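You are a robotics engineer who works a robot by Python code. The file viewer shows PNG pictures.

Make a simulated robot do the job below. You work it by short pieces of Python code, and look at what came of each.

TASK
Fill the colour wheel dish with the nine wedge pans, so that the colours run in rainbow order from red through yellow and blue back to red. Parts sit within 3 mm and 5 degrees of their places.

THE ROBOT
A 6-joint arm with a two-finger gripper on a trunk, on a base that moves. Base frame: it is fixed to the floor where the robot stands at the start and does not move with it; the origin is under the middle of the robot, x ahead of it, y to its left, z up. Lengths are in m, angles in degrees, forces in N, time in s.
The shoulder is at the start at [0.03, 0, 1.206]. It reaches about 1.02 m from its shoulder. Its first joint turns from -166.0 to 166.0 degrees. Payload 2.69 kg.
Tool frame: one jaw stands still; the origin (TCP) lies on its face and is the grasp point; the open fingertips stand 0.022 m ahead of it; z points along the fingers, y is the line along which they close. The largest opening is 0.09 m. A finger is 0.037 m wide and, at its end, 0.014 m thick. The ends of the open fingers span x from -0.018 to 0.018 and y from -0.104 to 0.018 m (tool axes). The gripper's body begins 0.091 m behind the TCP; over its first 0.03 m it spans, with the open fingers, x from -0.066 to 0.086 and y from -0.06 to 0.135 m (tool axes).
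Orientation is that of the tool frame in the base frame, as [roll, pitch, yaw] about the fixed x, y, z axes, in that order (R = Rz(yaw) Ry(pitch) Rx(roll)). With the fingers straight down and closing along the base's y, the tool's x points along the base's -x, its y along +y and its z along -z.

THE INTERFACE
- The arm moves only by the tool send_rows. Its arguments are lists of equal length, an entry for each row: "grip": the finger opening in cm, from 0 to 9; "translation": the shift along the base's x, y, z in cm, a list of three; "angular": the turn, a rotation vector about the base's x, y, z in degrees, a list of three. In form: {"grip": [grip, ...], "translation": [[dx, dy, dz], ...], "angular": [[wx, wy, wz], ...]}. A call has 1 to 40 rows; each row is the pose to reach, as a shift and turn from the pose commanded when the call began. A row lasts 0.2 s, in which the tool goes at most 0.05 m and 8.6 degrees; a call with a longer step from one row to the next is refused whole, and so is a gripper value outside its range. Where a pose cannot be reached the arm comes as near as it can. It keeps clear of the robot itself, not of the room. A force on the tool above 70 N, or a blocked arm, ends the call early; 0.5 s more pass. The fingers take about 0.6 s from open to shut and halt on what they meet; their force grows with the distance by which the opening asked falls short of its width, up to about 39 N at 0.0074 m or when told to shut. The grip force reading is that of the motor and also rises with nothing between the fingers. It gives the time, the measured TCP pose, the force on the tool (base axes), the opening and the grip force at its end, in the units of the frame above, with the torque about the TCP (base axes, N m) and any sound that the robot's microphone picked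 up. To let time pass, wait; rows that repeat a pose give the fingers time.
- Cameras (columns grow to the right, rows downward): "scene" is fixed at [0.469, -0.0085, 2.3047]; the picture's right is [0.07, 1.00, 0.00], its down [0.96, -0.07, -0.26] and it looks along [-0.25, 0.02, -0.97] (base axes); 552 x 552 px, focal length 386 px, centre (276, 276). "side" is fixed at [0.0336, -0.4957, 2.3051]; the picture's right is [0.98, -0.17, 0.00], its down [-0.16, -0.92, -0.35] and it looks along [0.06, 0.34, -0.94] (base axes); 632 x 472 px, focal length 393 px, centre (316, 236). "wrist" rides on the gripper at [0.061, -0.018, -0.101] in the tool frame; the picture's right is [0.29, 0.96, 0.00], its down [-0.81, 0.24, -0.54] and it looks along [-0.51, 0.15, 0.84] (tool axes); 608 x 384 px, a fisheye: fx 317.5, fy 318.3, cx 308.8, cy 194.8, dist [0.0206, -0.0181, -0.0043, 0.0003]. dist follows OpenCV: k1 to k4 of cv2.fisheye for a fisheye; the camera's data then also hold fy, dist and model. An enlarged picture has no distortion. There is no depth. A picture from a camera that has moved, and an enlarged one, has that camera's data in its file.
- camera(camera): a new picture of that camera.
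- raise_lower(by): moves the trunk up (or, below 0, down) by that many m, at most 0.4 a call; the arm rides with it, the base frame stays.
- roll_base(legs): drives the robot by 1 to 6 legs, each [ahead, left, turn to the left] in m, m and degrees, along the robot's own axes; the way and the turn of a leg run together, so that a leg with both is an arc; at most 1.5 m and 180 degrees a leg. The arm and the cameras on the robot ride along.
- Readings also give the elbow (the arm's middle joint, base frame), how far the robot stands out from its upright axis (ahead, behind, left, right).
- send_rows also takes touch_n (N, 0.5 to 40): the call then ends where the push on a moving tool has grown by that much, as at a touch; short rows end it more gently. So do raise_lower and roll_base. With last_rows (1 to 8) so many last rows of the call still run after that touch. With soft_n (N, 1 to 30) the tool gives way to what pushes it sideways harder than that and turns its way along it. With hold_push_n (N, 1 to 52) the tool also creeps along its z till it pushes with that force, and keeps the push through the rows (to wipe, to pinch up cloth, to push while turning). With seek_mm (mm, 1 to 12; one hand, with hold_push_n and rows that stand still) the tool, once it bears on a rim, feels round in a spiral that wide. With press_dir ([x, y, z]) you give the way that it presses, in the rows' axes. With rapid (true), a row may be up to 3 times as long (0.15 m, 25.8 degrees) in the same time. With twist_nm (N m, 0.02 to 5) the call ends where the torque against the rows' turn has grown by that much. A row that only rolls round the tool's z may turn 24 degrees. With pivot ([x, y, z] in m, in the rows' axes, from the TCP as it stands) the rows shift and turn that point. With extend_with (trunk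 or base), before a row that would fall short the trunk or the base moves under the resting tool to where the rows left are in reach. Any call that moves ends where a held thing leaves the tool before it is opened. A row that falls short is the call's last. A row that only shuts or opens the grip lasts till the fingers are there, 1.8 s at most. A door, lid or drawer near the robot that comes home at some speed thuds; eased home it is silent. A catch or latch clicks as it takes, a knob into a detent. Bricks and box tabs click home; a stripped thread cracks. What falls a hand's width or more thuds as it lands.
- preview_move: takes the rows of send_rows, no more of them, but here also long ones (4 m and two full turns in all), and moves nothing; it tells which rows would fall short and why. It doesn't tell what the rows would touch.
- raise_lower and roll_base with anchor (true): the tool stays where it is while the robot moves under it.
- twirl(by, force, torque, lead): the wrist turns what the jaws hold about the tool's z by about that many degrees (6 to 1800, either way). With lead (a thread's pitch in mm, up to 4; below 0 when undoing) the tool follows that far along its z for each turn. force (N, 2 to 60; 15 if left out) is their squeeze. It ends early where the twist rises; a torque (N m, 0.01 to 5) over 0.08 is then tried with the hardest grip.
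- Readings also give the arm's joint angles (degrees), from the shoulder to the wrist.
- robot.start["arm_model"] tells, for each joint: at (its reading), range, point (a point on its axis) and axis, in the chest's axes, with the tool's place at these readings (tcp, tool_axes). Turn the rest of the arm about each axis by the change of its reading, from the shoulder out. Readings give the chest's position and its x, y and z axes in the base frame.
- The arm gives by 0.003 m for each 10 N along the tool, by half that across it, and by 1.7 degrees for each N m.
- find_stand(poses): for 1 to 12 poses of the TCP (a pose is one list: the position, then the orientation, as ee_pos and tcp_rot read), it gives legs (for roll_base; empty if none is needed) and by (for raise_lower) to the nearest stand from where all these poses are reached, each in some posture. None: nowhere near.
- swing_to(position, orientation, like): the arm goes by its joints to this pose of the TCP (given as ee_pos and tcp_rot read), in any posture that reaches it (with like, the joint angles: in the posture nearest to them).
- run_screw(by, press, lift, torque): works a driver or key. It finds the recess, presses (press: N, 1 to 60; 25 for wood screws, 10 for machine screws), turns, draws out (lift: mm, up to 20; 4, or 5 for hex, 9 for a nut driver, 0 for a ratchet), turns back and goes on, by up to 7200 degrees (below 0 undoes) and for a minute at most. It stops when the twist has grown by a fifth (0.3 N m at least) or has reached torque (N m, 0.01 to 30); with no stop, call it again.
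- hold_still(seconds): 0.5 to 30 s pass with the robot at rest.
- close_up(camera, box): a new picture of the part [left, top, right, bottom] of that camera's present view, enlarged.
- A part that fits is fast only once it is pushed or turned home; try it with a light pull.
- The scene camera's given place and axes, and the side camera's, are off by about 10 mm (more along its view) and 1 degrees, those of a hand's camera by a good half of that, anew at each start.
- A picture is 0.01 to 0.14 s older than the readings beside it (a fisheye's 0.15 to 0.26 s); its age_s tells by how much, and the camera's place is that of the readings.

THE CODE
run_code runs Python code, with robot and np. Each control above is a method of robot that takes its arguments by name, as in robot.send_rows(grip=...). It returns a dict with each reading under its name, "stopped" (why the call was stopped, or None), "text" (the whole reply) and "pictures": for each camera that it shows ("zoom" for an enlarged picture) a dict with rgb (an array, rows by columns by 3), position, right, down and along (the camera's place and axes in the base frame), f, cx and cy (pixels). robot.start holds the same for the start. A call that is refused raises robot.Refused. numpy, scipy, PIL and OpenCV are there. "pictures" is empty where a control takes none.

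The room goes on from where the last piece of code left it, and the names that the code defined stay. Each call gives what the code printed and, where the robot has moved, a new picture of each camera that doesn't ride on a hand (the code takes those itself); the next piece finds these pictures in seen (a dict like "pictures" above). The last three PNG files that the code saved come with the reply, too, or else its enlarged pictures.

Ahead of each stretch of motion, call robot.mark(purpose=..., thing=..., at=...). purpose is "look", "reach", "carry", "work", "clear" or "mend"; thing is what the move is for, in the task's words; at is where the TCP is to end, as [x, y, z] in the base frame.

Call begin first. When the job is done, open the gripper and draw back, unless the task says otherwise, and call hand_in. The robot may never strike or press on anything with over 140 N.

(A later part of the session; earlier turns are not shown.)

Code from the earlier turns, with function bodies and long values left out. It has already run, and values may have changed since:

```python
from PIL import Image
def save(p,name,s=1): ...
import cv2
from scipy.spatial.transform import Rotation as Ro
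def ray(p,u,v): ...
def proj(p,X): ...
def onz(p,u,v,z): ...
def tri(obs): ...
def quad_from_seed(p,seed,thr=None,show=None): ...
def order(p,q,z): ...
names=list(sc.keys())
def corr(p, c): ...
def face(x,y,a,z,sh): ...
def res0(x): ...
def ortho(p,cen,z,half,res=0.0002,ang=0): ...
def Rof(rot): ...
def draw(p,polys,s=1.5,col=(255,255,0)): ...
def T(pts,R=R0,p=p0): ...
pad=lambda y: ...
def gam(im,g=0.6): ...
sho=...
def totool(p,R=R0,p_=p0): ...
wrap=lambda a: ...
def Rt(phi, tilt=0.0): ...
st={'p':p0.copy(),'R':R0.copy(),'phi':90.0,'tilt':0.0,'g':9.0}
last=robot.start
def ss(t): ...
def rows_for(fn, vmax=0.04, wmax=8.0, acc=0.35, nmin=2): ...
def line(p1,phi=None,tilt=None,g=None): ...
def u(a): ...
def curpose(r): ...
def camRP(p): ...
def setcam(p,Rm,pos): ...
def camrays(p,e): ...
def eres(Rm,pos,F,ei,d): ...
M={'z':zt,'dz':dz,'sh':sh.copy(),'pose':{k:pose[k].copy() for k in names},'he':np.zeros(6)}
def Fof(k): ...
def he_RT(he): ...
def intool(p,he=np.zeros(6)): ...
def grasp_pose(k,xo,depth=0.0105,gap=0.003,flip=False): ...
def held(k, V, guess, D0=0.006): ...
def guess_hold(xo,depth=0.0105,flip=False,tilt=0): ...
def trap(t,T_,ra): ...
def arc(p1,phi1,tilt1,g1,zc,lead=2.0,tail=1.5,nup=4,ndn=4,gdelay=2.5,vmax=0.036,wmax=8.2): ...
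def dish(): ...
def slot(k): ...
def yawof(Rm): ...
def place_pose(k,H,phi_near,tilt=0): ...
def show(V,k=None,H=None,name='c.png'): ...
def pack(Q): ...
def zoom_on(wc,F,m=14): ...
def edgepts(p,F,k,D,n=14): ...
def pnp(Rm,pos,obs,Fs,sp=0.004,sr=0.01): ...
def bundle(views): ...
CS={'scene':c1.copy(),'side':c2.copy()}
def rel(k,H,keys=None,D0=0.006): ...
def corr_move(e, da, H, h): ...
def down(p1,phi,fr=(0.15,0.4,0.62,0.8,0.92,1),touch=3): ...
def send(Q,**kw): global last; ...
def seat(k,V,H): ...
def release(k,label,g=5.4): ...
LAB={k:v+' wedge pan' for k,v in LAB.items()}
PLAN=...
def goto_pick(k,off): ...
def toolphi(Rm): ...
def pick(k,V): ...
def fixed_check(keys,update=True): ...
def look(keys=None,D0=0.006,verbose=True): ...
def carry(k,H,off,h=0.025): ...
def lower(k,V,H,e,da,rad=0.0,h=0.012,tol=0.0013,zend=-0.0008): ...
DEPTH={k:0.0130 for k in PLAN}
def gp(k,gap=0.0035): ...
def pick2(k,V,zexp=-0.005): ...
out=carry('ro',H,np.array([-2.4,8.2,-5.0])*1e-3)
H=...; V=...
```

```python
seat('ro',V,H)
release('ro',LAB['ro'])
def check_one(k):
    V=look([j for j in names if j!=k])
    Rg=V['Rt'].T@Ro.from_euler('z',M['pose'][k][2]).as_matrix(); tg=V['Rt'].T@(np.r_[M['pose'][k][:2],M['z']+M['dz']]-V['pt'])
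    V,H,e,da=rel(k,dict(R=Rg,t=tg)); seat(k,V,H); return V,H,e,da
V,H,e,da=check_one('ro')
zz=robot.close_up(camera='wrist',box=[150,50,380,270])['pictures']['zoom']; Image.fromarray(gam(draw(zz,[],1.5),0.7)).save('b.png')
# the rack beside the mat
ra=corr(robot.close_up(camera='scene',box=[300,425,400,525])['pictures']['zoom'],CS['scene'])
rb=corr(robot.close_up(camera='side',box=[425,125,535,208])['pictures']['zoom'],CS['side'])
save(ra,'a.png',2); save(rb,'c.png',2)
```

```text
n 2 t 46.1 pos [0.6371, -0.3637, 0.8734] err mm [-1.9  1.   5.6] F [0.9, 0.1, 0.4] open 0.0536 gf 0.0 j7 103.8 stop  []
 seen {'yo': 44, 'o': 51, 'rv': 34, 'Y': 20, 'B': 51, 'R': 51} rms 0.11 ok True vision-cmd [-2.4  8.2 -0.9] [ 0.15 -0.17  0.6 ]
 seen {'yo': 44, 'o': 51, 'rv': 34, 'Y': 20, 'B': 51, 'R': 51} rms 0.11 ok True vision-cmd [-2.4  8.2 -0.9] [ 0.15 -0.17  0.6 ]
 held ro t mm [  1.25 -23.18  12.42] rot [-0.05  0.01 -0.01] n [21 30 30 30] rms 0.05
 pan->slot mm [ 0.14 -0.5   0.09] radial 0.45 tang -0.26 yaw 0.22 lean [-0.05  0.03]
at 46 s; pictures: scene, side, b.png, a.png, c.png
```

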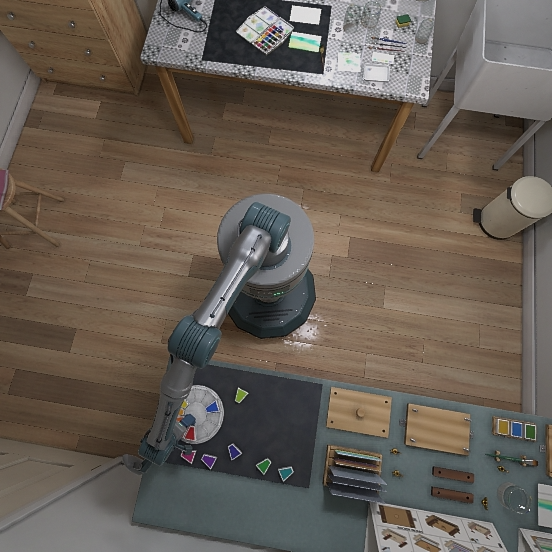

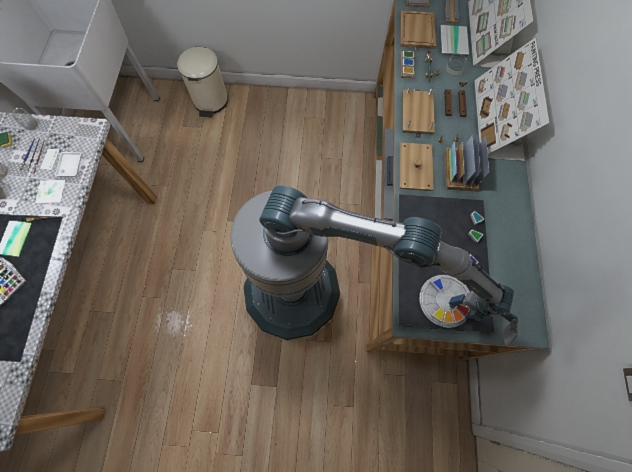

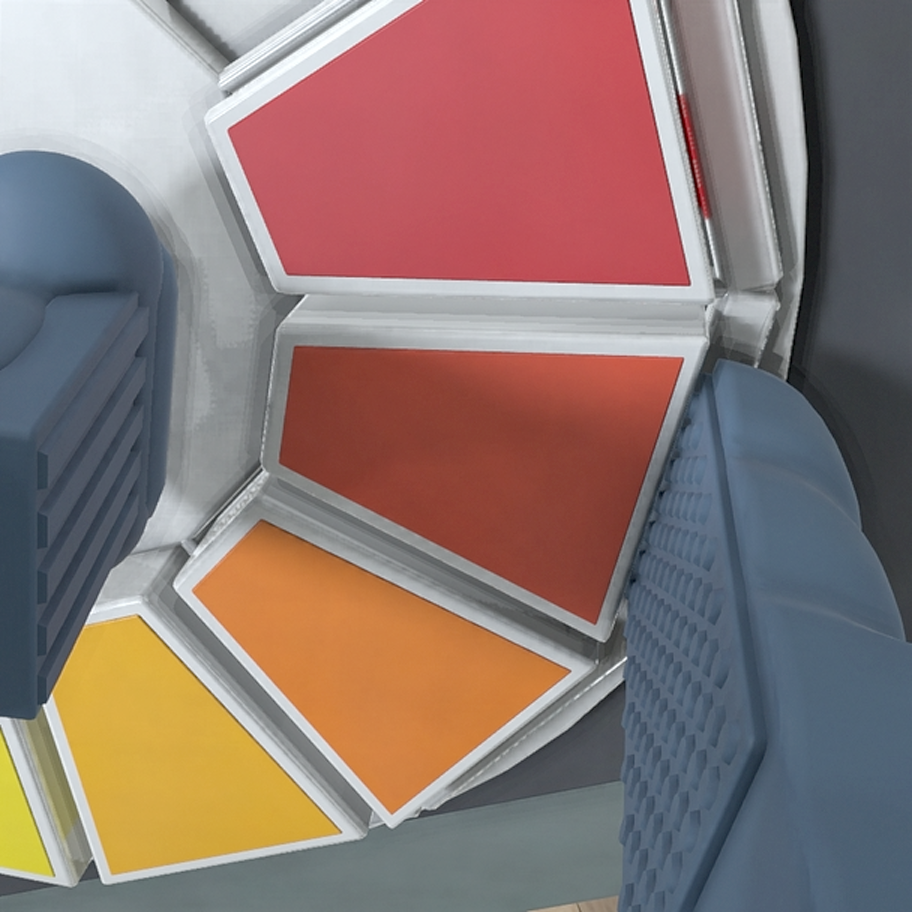

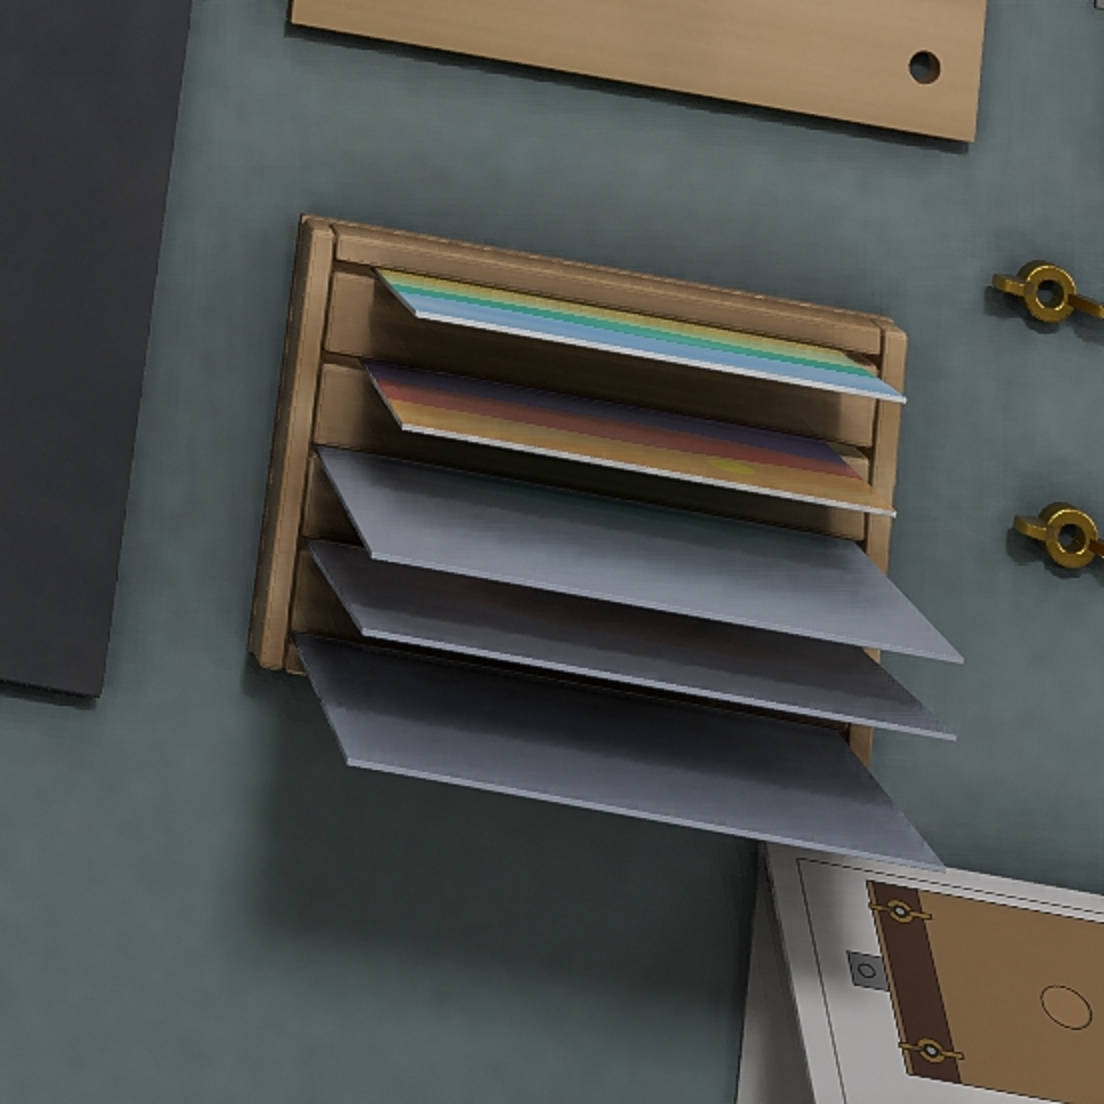

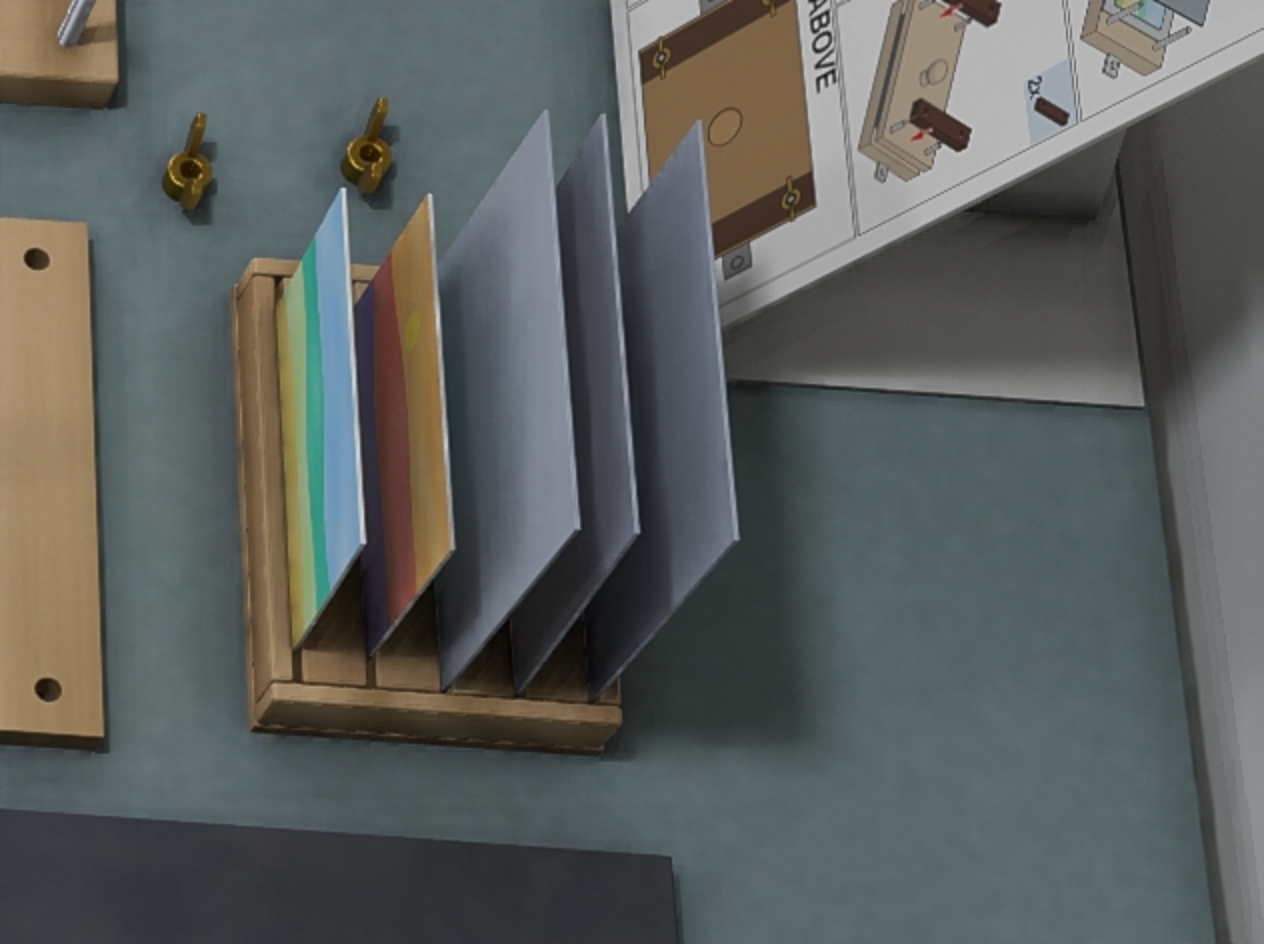

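```python
for a_,b_ in (((417,317),(363,545)),((403,428),(453,549)),((372,556),(578,531)),((348,762),(738,540))):
    print(np.round(tri([(ra,a_[0]/2,a_[1]/2),(rb,b_[0]/2,b_[1]/2)])[0],3))
print('wall',onz(rb,1143/2,405/2,0.82).round(3),onz(rb,1215/2,940/2,0.82).round(3))
V=goto_pick('yg',np.array([-3.0,8.2,-4.0])*1e-3)
```

```text
[0.734 0.185 0.916]
[0.763 0.177 0.919]
[0.788 0.159 0.956]
[0.84  0.146 0.957]
wall [1.095 0.241 0.82 ] [1.042 0.022 0.82 ]
n 13 t 49.1 pos [0.5551, -0.1488, 0.8844] err mm [-2.  -0.5  6.1] F [-0.3, -0.1, 1.2] open 0.0568 gf 0.0 j7 107.3 stop  []
 seen {'ro': 14, 'yg': 51, 'bv': 51, 'v': 51, 'rv': 51, 'R': 38} rms 0.15 ok True vision-cmd [-4.1  7.7  2. ] [-0.18 -0.05  0.24]
 to go [  1.1   0.5 -25. ] yaw 0.16
at 49 s; pictures: scene, side, c.png
```

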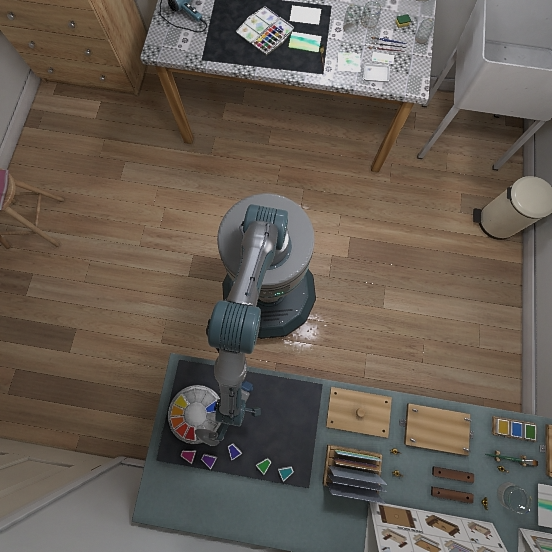

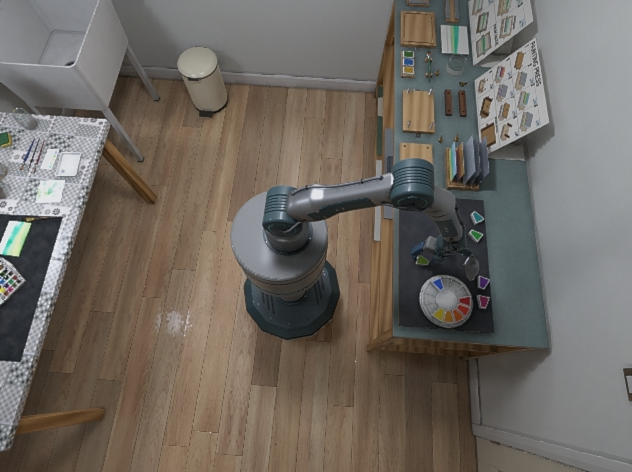

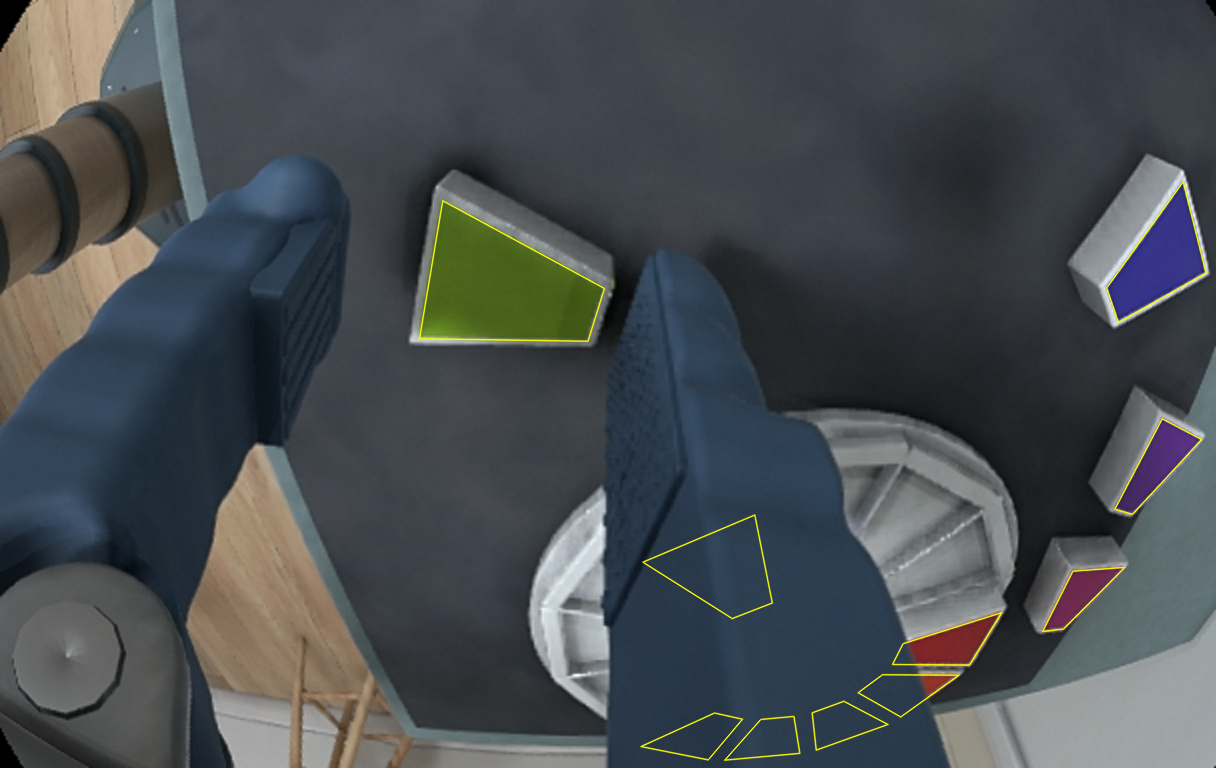

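```python
def resync(V,z=-0.0055): st['p']=st['p'].copy(); st['p'][2]=V['pt'][2]-z
resync(V,-0.0045)
for k in ('yg','bv','rv','bg'): DEPTH[k]=0.0122
V,H=pick('yg',V)
OFFc=np.array([-2.5,8.0,-5.0])*1e-3
def goodgrip(H,k): return 0.042<last['opening']<0.046 and 0.0068<H['t'][2]<0.0115 and abs(H['t'][0]+PLAN[k][1])<0.002
if goodgrip(H,'yg'):
    out=carry('yg',H,OFFc)
    if out: V,H,e,da=out
```

```text
n 7 t 50.9 pos [0.5544, -0.145, 0.86] err mm [-1.7  1.4 -0.6] F [-0.1, -0.3, 0.2] open 0.044 gf 18.4 j7 106.7 stop  []
 seen {'ro': 14, 'bv': 26, 'v': 48, 'rv': 51, 'R': 38} rms 0.21 ok True vision-cmd [-4.4  8.2 -6.4] [ 0.08 -0.19  0.32]
 held yg t mm [ -7.34 -22.61   6.98] rot [-0.17 -0.06 -0.25] n [21 30 18 30] rms 0.06
 pan in map [0.0008 0.0006 0.0008]
n 13 t 54.0 pos [0.5366, -0.3068, 0.8901] err mm [-1.7  0.8 -1.4] F [-1.1, -0.5, -1.5] open 0.044 gf 18.6 j7 44.3 stop  []
 seen {'yo': 29, 'v': 51, 'rv': 51, 'Y': 24, 'B': 51, 'R': 48} rms 0.43 ok True vision-cmd [-1.8  7.2 -6.6] [-0.12 -0.2   0.29]
 held yg t mm [ -7.32 -22.49   6.86] rot [-0.   -0.04  0.04] n [21 30 14 30] rms 0.05
 pan->slot mm [ -0.97   0.83 -23.48] radial 0.71 tang -1.06 yaw 0.05 lean [-0.38  0.16]
at 54 s; pictures: scene, side, b.png, c.png
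```

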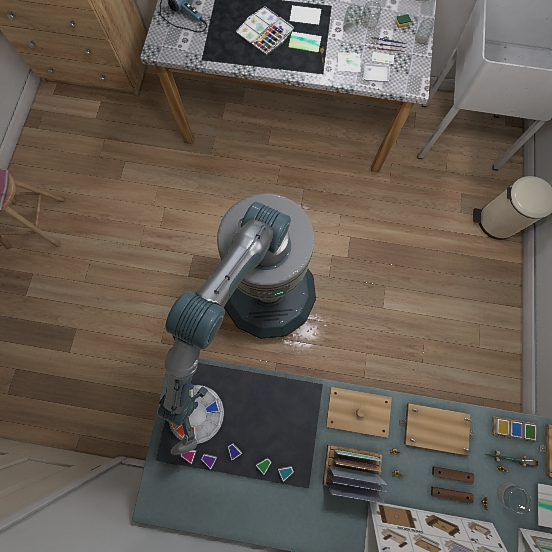

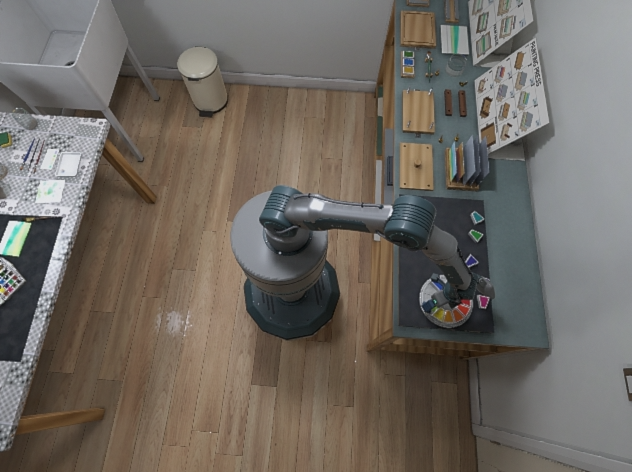

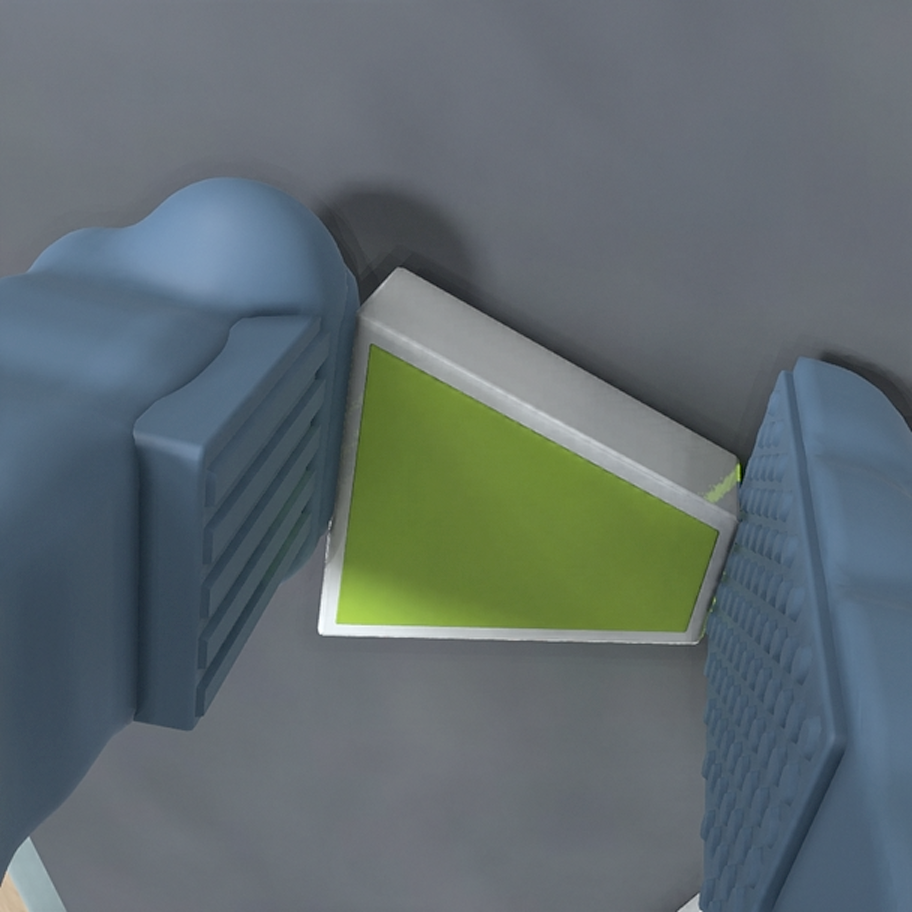

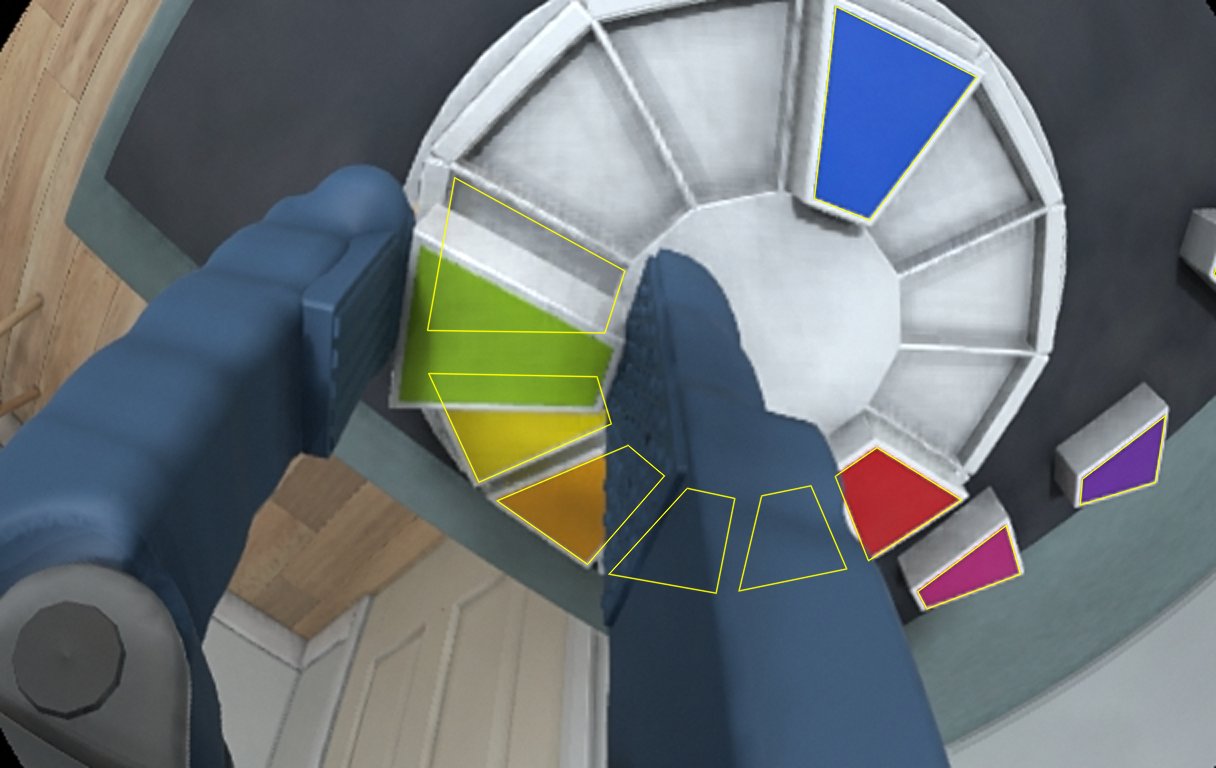

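```python
V,H,e,da=lower('yg',V,H,e,da,rad=0.0003,h=0.0125)
```

```text
n 4 t 55.2 pos [0.5347, -0.3061, 0.8783] err mm [-2.4  0.7 -2.3] F [0.0, -0.1, -1.1] open 0.044 gf 18.6 j7 44.3 stop  []
 seen {'yo': 28, 'v': 51, 'rv': 51, 'Y': 33, 'B': 51, 'R': 45} rms 0.33 ok True vision-cmd [-1.5  7.2 -6.7] [-0.14 -0.18  0.2 ]
 held yg t mm [ -7.32 -22.51   6.9 ] rot [-0.    0.01 -0.  ] n [21 30 23 30] rms 0.06
 pan->slot mm [  0.07   0.09 -12.42] radial -0.09 tang -0.07 yaw 0.09 lean [-0.36  0.18]
n 6 t 56.7 pos [0.5351, -0.3057, 0.8675] err mm [-1.8  1.1  0.2] F [1.4, 0.3, -0.2] open 0.044 gf 18.9 j7 44.1 stop  []
 seen {'yo': 28, 'v': 51, 'rv': 51, 'Y': 47, 'B': 51, 'R': 39} rms 0.31 ok True vision-cmd [-1.7  7.3 -5. ] [-0.14 -0.19  0.16]
 held yg t mm [ -7.34 -22.52   6.93] rot [-0.   -0.02  0.  ] n [21 30 27 30] rms 0.05
 pan->slot mm [ 0.48 -0.07 -0.83] radial -0.44 tang 0.20 yaw 0.09 lean [-0.39  0.21]
at 57 s; pictures: scene, side, c.png, b.png
```

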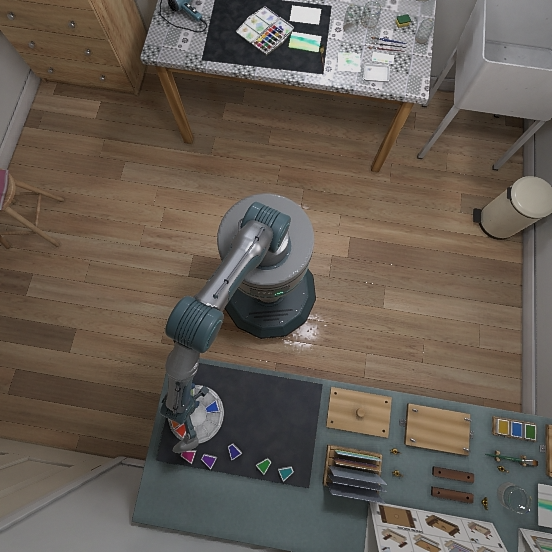

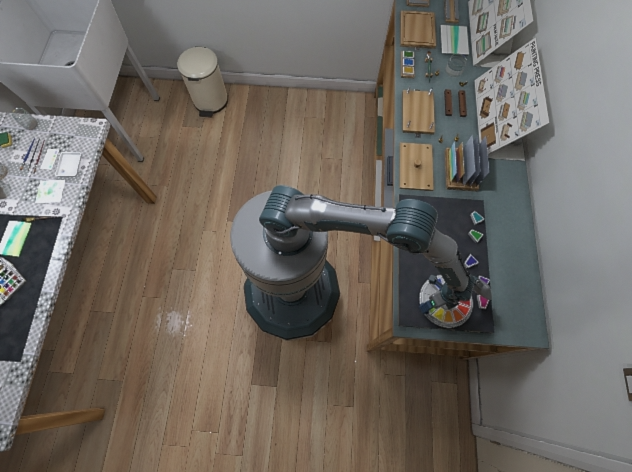

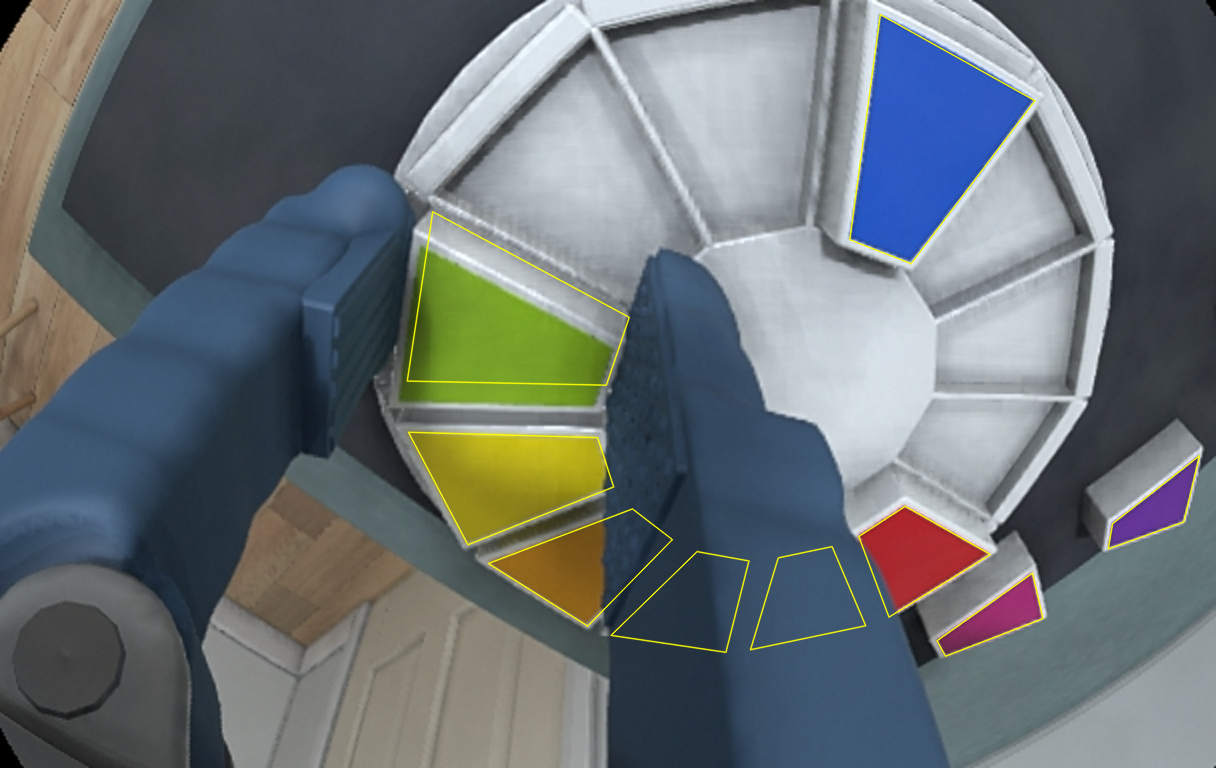

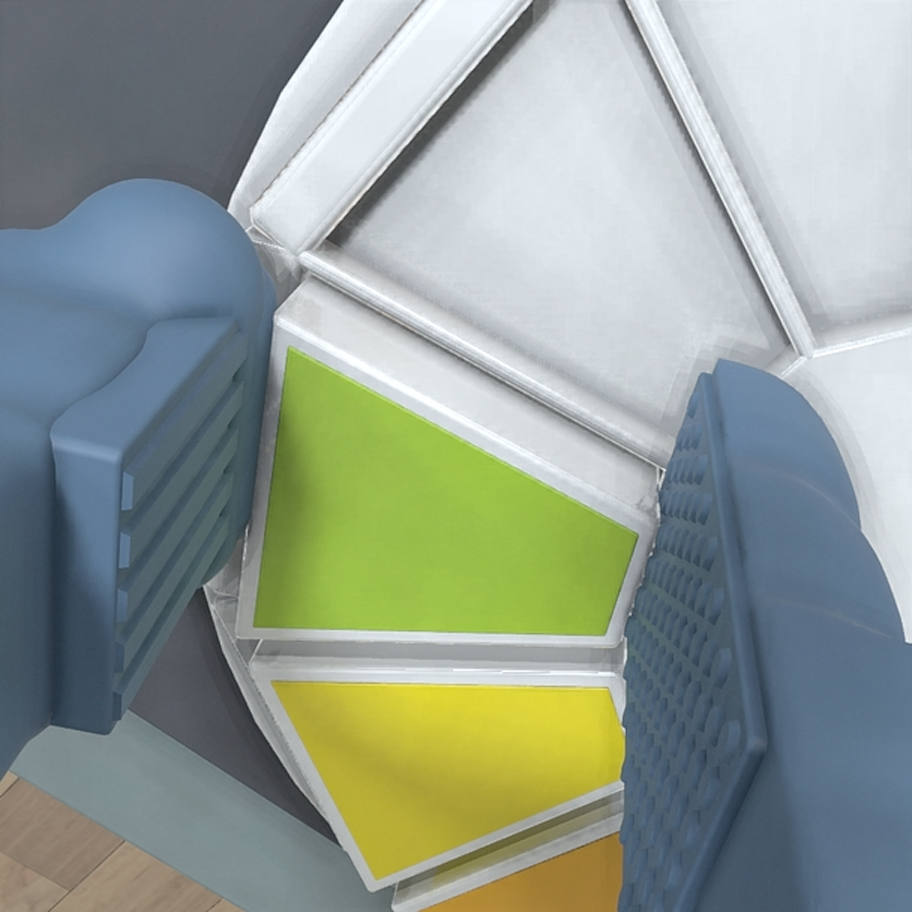

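```python
seat('yg',V,H); resync(V,-0.0052)
release('yg',LAB['yg'])
V=goto_pick('bv',np.array([-3.0,8.2,-4.5])*1e-3)
fixed_check(['yg','Y','yo','o','ro','R']);
```

```text
n 2 t 57.7 pos [0.5355, -0.3058, 0.8675] err mm [-2.8  0.6 -0. ] F [-1.7, 0.6, 4.7] open 0.054 gf 0.1 j7 44.0 stop  []
n 13 t 60.8 pos [0.7351, -0.1672, 0.878] err mm [-2.   0.3 -1.6] F [0.4, -0.8, 0.1] open 0.0568 gf 0.1 j7 49.3 stop  []
 seen {'bv': 51, 'v': 51, 'rv': 51, 'g': 51, 'bg': 51, 'B': 30} rms 0.12 ok True vision-cmd [-2.1  8.5 -7.2] [0.18 0.24 0.42]
 to go [ -0.9  -0.3 -16.3] yaw -0.02
yg cams 2 n 103 moved mm [ 0.22 -0.44] dz -0.2 | off slot radial 0.44 tang 0.20 yaw 0.04
Y cams 2 n 103 moved mm [ 0.03 -0.02] dz -0.2
yo cams 2 n 103 moved mm [ 0.02 -0.03] dz -0.2 | off slot radial -0.43 tang 0.41 yaw -0.03
o cams 2 n 103 moved mm [ 0.05 -0.01] dz -0.2 | off slot radial 0.31 tang 0.55 yaw -0.01
ro cams 2 n 103 moved mm [ 0.11 -0.01] dz -0.2 | off slot radial -0.38 tang 0.33 yaw -0.17
R cams 2 n 103 moved mm [ 0.11 -0.  ] dz -0.1
at 61 s; pictures: scene, side, c.png
```

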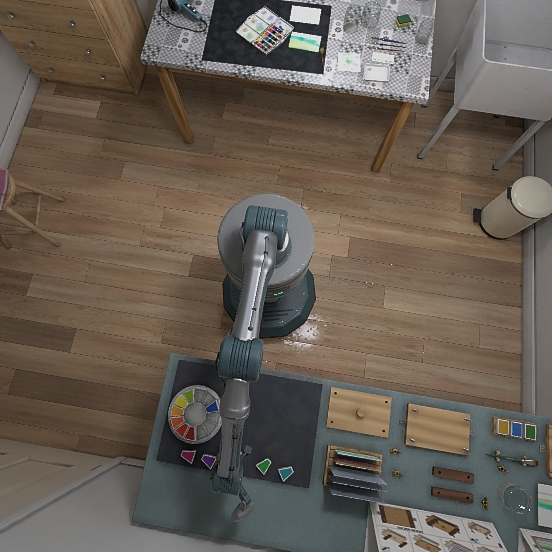

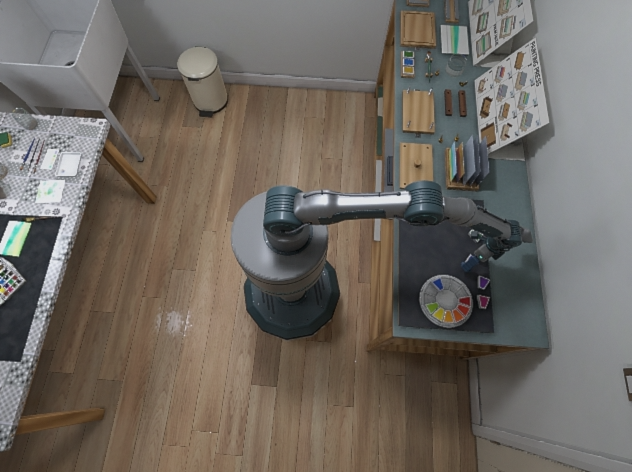

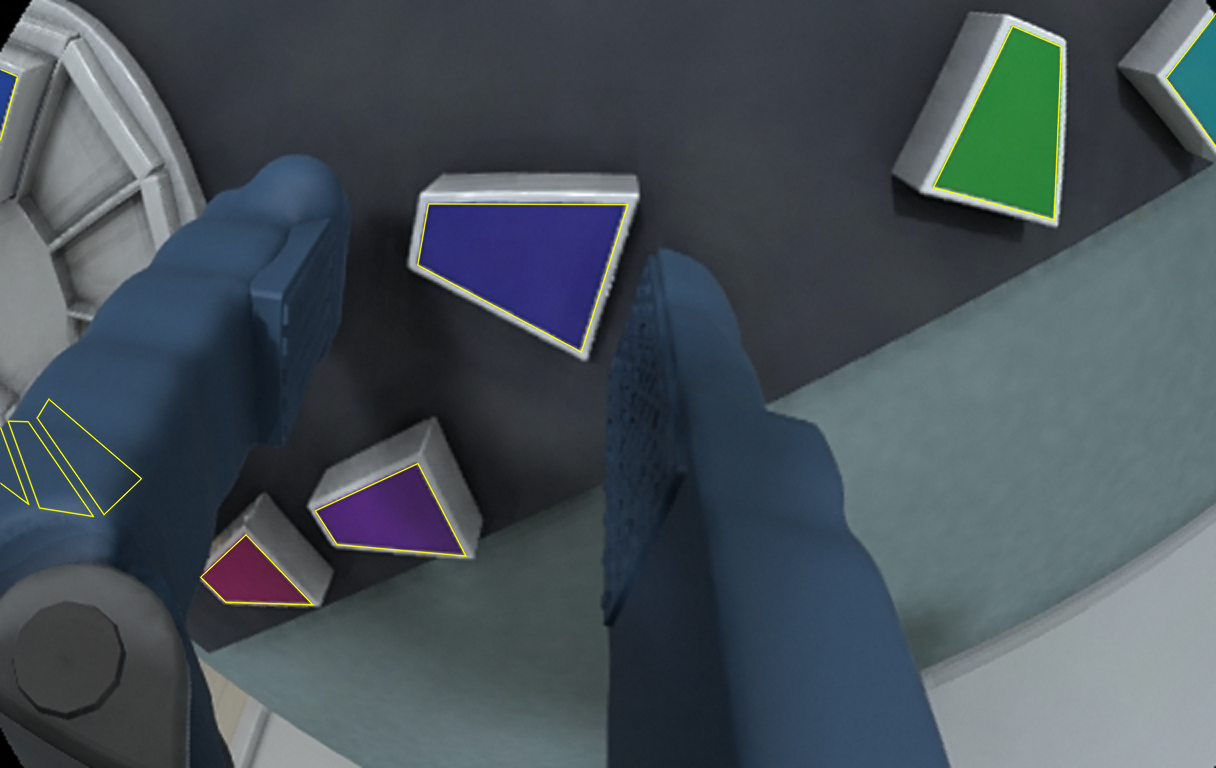

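```python
def release(k,label,g=5.4):
    p1=st['p']+u(st['phi'])*0.0015+[0,0,0.0015]
    robot.mark(purpose='clear',thing=label,at=p1.tolist())
    return send([(st['p'].copy(),st['phi'],0,g),(p1,st['phi'],0,g)])
V,H=pick('bv',V)
if goodgrip(H,'bv'):
    out=carry('bv',H,np.array([-2.3,8.0,-6.0])*1e-3)
    if out:
        V,H,e,da=out
        if V['ok']: V,H,e,da=lower('bv',V,H,e,da,rad=0.0003,h=0.0125)
```

```text
n 7 t 62.8 pos [0.7328, -0.1683, 0.8629] err mm [-1.2  0.6 -0.4] F [0.2, 0.7, 0.6] open 0.0435 gf 18.9 j7 49.0 stop  []
 seen {'v': 51, 'rv': 30, 'g': 51} rms 0.13 ok True vision-cmd [-1.1 10.  -7.5] [ 0.35 -0.14  0.42]
 held bv t mm [  3.69 -22.54   8.94] rot [ 0.45 -0.06 -0.13] n [21 30 30 30] rms 0.06
 pan in map [0.0024 0.0009 0.0005]
n 13 t 65.9 pos [0.6016, -0.2197, 0.8936] err mm [-2.   2.5 -0.9] F [0.3, -0.3, -1.2] open 0.0435 gf 19.5 j7 -6.1 stop  []
 seen {'yo': 51, 'yg': 22, 'o': 51, 'v': 51, 'rv': 51, 'g': 35, 'bg': 51, 'Y': 51, 'B': 51} rms 0.23 ok True vision-cmd [-1.6  9.5 -6.9] [0.21 0.21 0.22]
 held bv t mm [  3.66 -22.49   8.98] rot [-0.01  0.02 -0.03] n [21 30  9 30] rms 0.07
 pan->slot mm [ -0.64  -1.52 -23.97] radial -1.64 tang 0.24 yaw 0.05 lean [0.28 0.23]
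n 4 t 67.2 pos [0.6006, -0.2223, 0.8817] err mm [-2.4  1.1 -1.3] F [-1.1, 1.1, -0.6] open 0.0435 gf 19.4 j7 -6.2 stop  []
 seen {'yo': 51, 'yg': 24, 'o': 51, 'v': 51, 'rv': 50, 'g': 36, 'bg': 51, 'Y': 51, 'B': 51, 'R': 10} rms 0.42 ok True vision-cmd [-1.7  9.2 -6.7] [0.2  0.19 0.11]
 held bv t mm [  3.65 -22.49   8.99] rot [ 0.04 -0.01  0.01] n [21 30  8 30] rms 0.06
 pan->slot mm [ 1.200e-01 -1.000e-02 -1.276e+01] radial 0.02 tang -0.12 yaw 0.12 lean [0.26 0.28]
n 6 t 69.2 pos [0.6015, -0.2226, 0.8683] err mm [-1.7  0.6 -1.7] F [-0.1, -0.7, -0.6] open 0.0435 gf 19.6 j7 -6.3 stop stopped in row 6: the force on the tool changed by as much a []
 seen {'yo': 50, 'yg': 24, 'o': 49, 'v': 51, 'rv': 48, 'g': 36, 'bg': 51, 'Y': 51, 'B': 51, 'R': 12} rms 0.28 ok True vision-cmd [-1.4  8.6 -6.4] [0.2 0.2 0.1]
 held bv t mm [  3.66 -22.49   8.98] rot [-0.01  0.02  0.  ] n [21 30 10 30] rms 0.06
 pan->slot mm [-0.35  0.35 -0.06] radial 0.25 tang 0.42 yaw 0.07 lean [0.29 0.28]
at 69 s; pictures: scene, side, c.png, b.png
```

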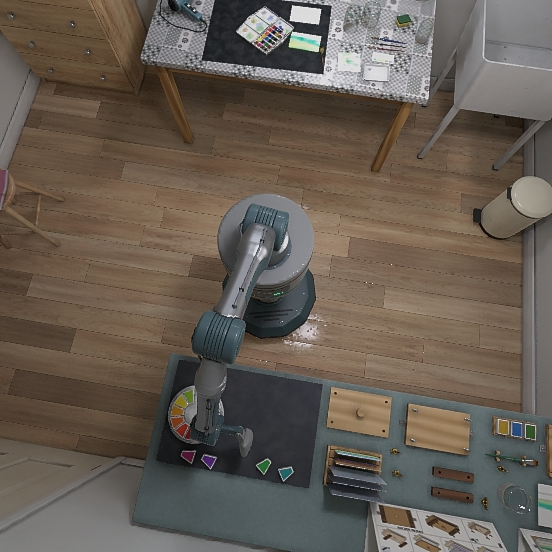

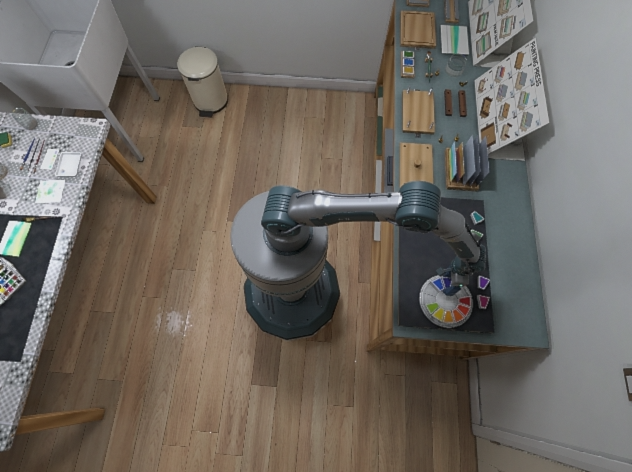

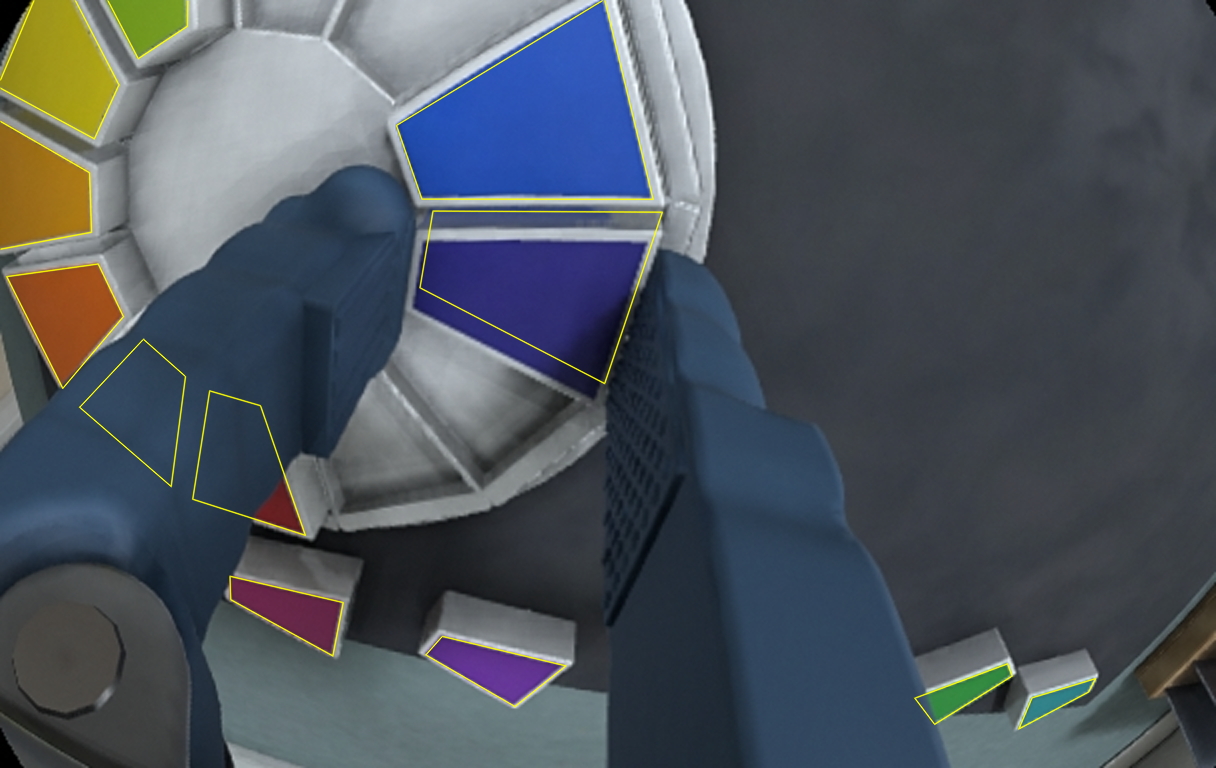

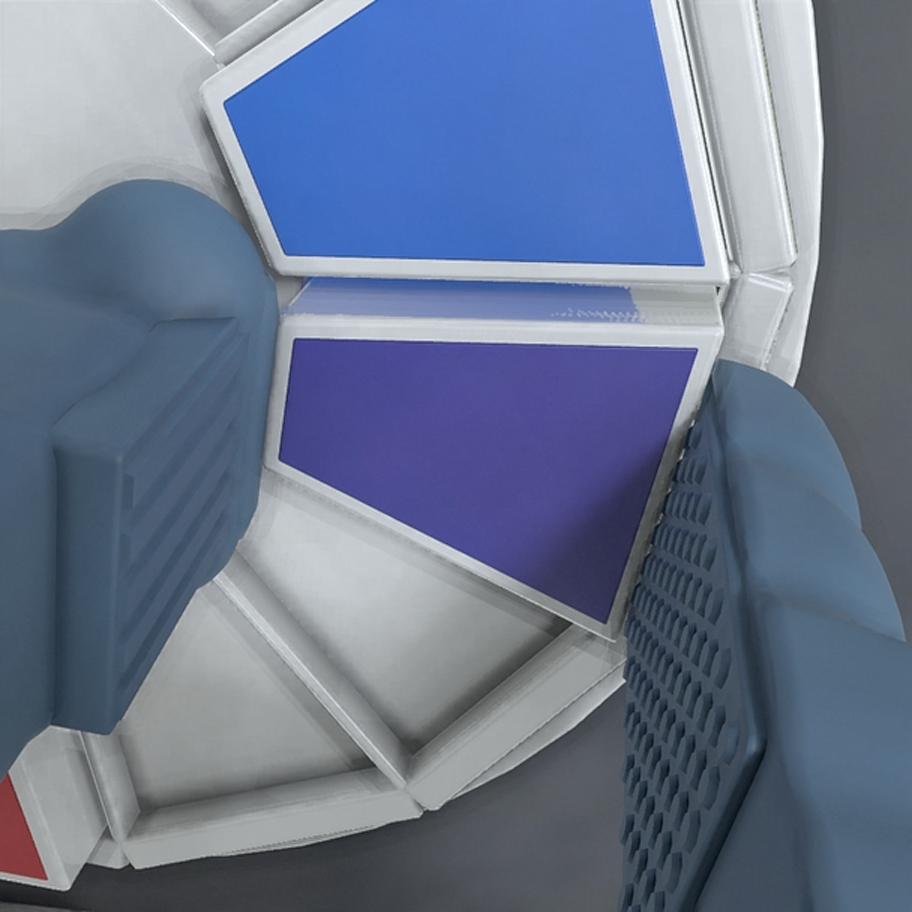

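```python
def clearance(k):
    G,a=gp(k); Rm=Rt(a); out={}
    for nm,(y0,y1) in (('fixed',(0,0.018)),('moving',(-0.057-0.018,-0.057))):
        poly=(T([[-.019,y0,0],[.019,y0,0],[.019,y1,0],[-.019,y1,0]],Rm,G)[:,:2]*1000).astype(np.float32)
        for j in names:
            if j==k: continue
            F=face(*M['pose'][j],0,sho); P=np.concatenate([F[i]+np.linspace(0,1,20)[:,None]*(F[(i+1)%4]-F[i]) for i in range(4)])[:,:2]*1000
            d=min(-cv2.pointPolygonTest(poly,(float(p[0]),float(p[1])),True) for p in P)
            if d<25: out[nm+'-'+j]=round(d,1)
        out[nm+'-dish']=round(-cv2.pointPolygonTest(poly,tuple(float(c) for c in dish()[0]*1000),True)-99,1)
    return out
for k in('rv','v','bg','g'): print(k,clearance(k))
seat('bv',V,H); resync(V,-0.0062)
if min(clearance('rv').values())>3:
    release('bv',LAB['bv'])
    V=goto_pick('rv',np.array([-2.2,8.6,-6.0])*1e-3)
```

```text
rv {'fixed-v': 5.4, 'fixed-dish': 21.8, 'moving-ro': 24.0, 'moving-R': 23.4, 'moving-dish': 12.0}
v {'fixed-dish': 69.5, 'moving-rv': -0.7, 'moving-dish': 13.0}
bg {'fixed-dish': 283.6, 'moving-dish': 241.1}
g {'fixed-dish': 174.4, 'moving-bg': 23.4, 'moving-dish': 190.8}
n 2 t 70.3 pos [0.6008, -0.2202, 0.8715] err mm [-2.8  1.5  0.2] F [0.5, -0.1, 0.2] open 0.0535 gf 0.0 j7 -6.7 stop  []
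n 10 t 72.8 pos [0.7149, -0.3085, 0.8815] err mm [-2.1  0.6  0.4] F [0.4, -0.2, -0.4] open 0.0566 gf 0.1 j7 -1.6 stop  []
 seen {'v': 43, 'rv': 51, 'R': 23} rms 0.17 ok True vision-cmd [-1.5 10.6 -5.4] [0.13 0.24 0.64]
 to go [ -0.7  -2.  -19.6] yaw -0.24
at 73 s; pictures: scene, side, c.png
```

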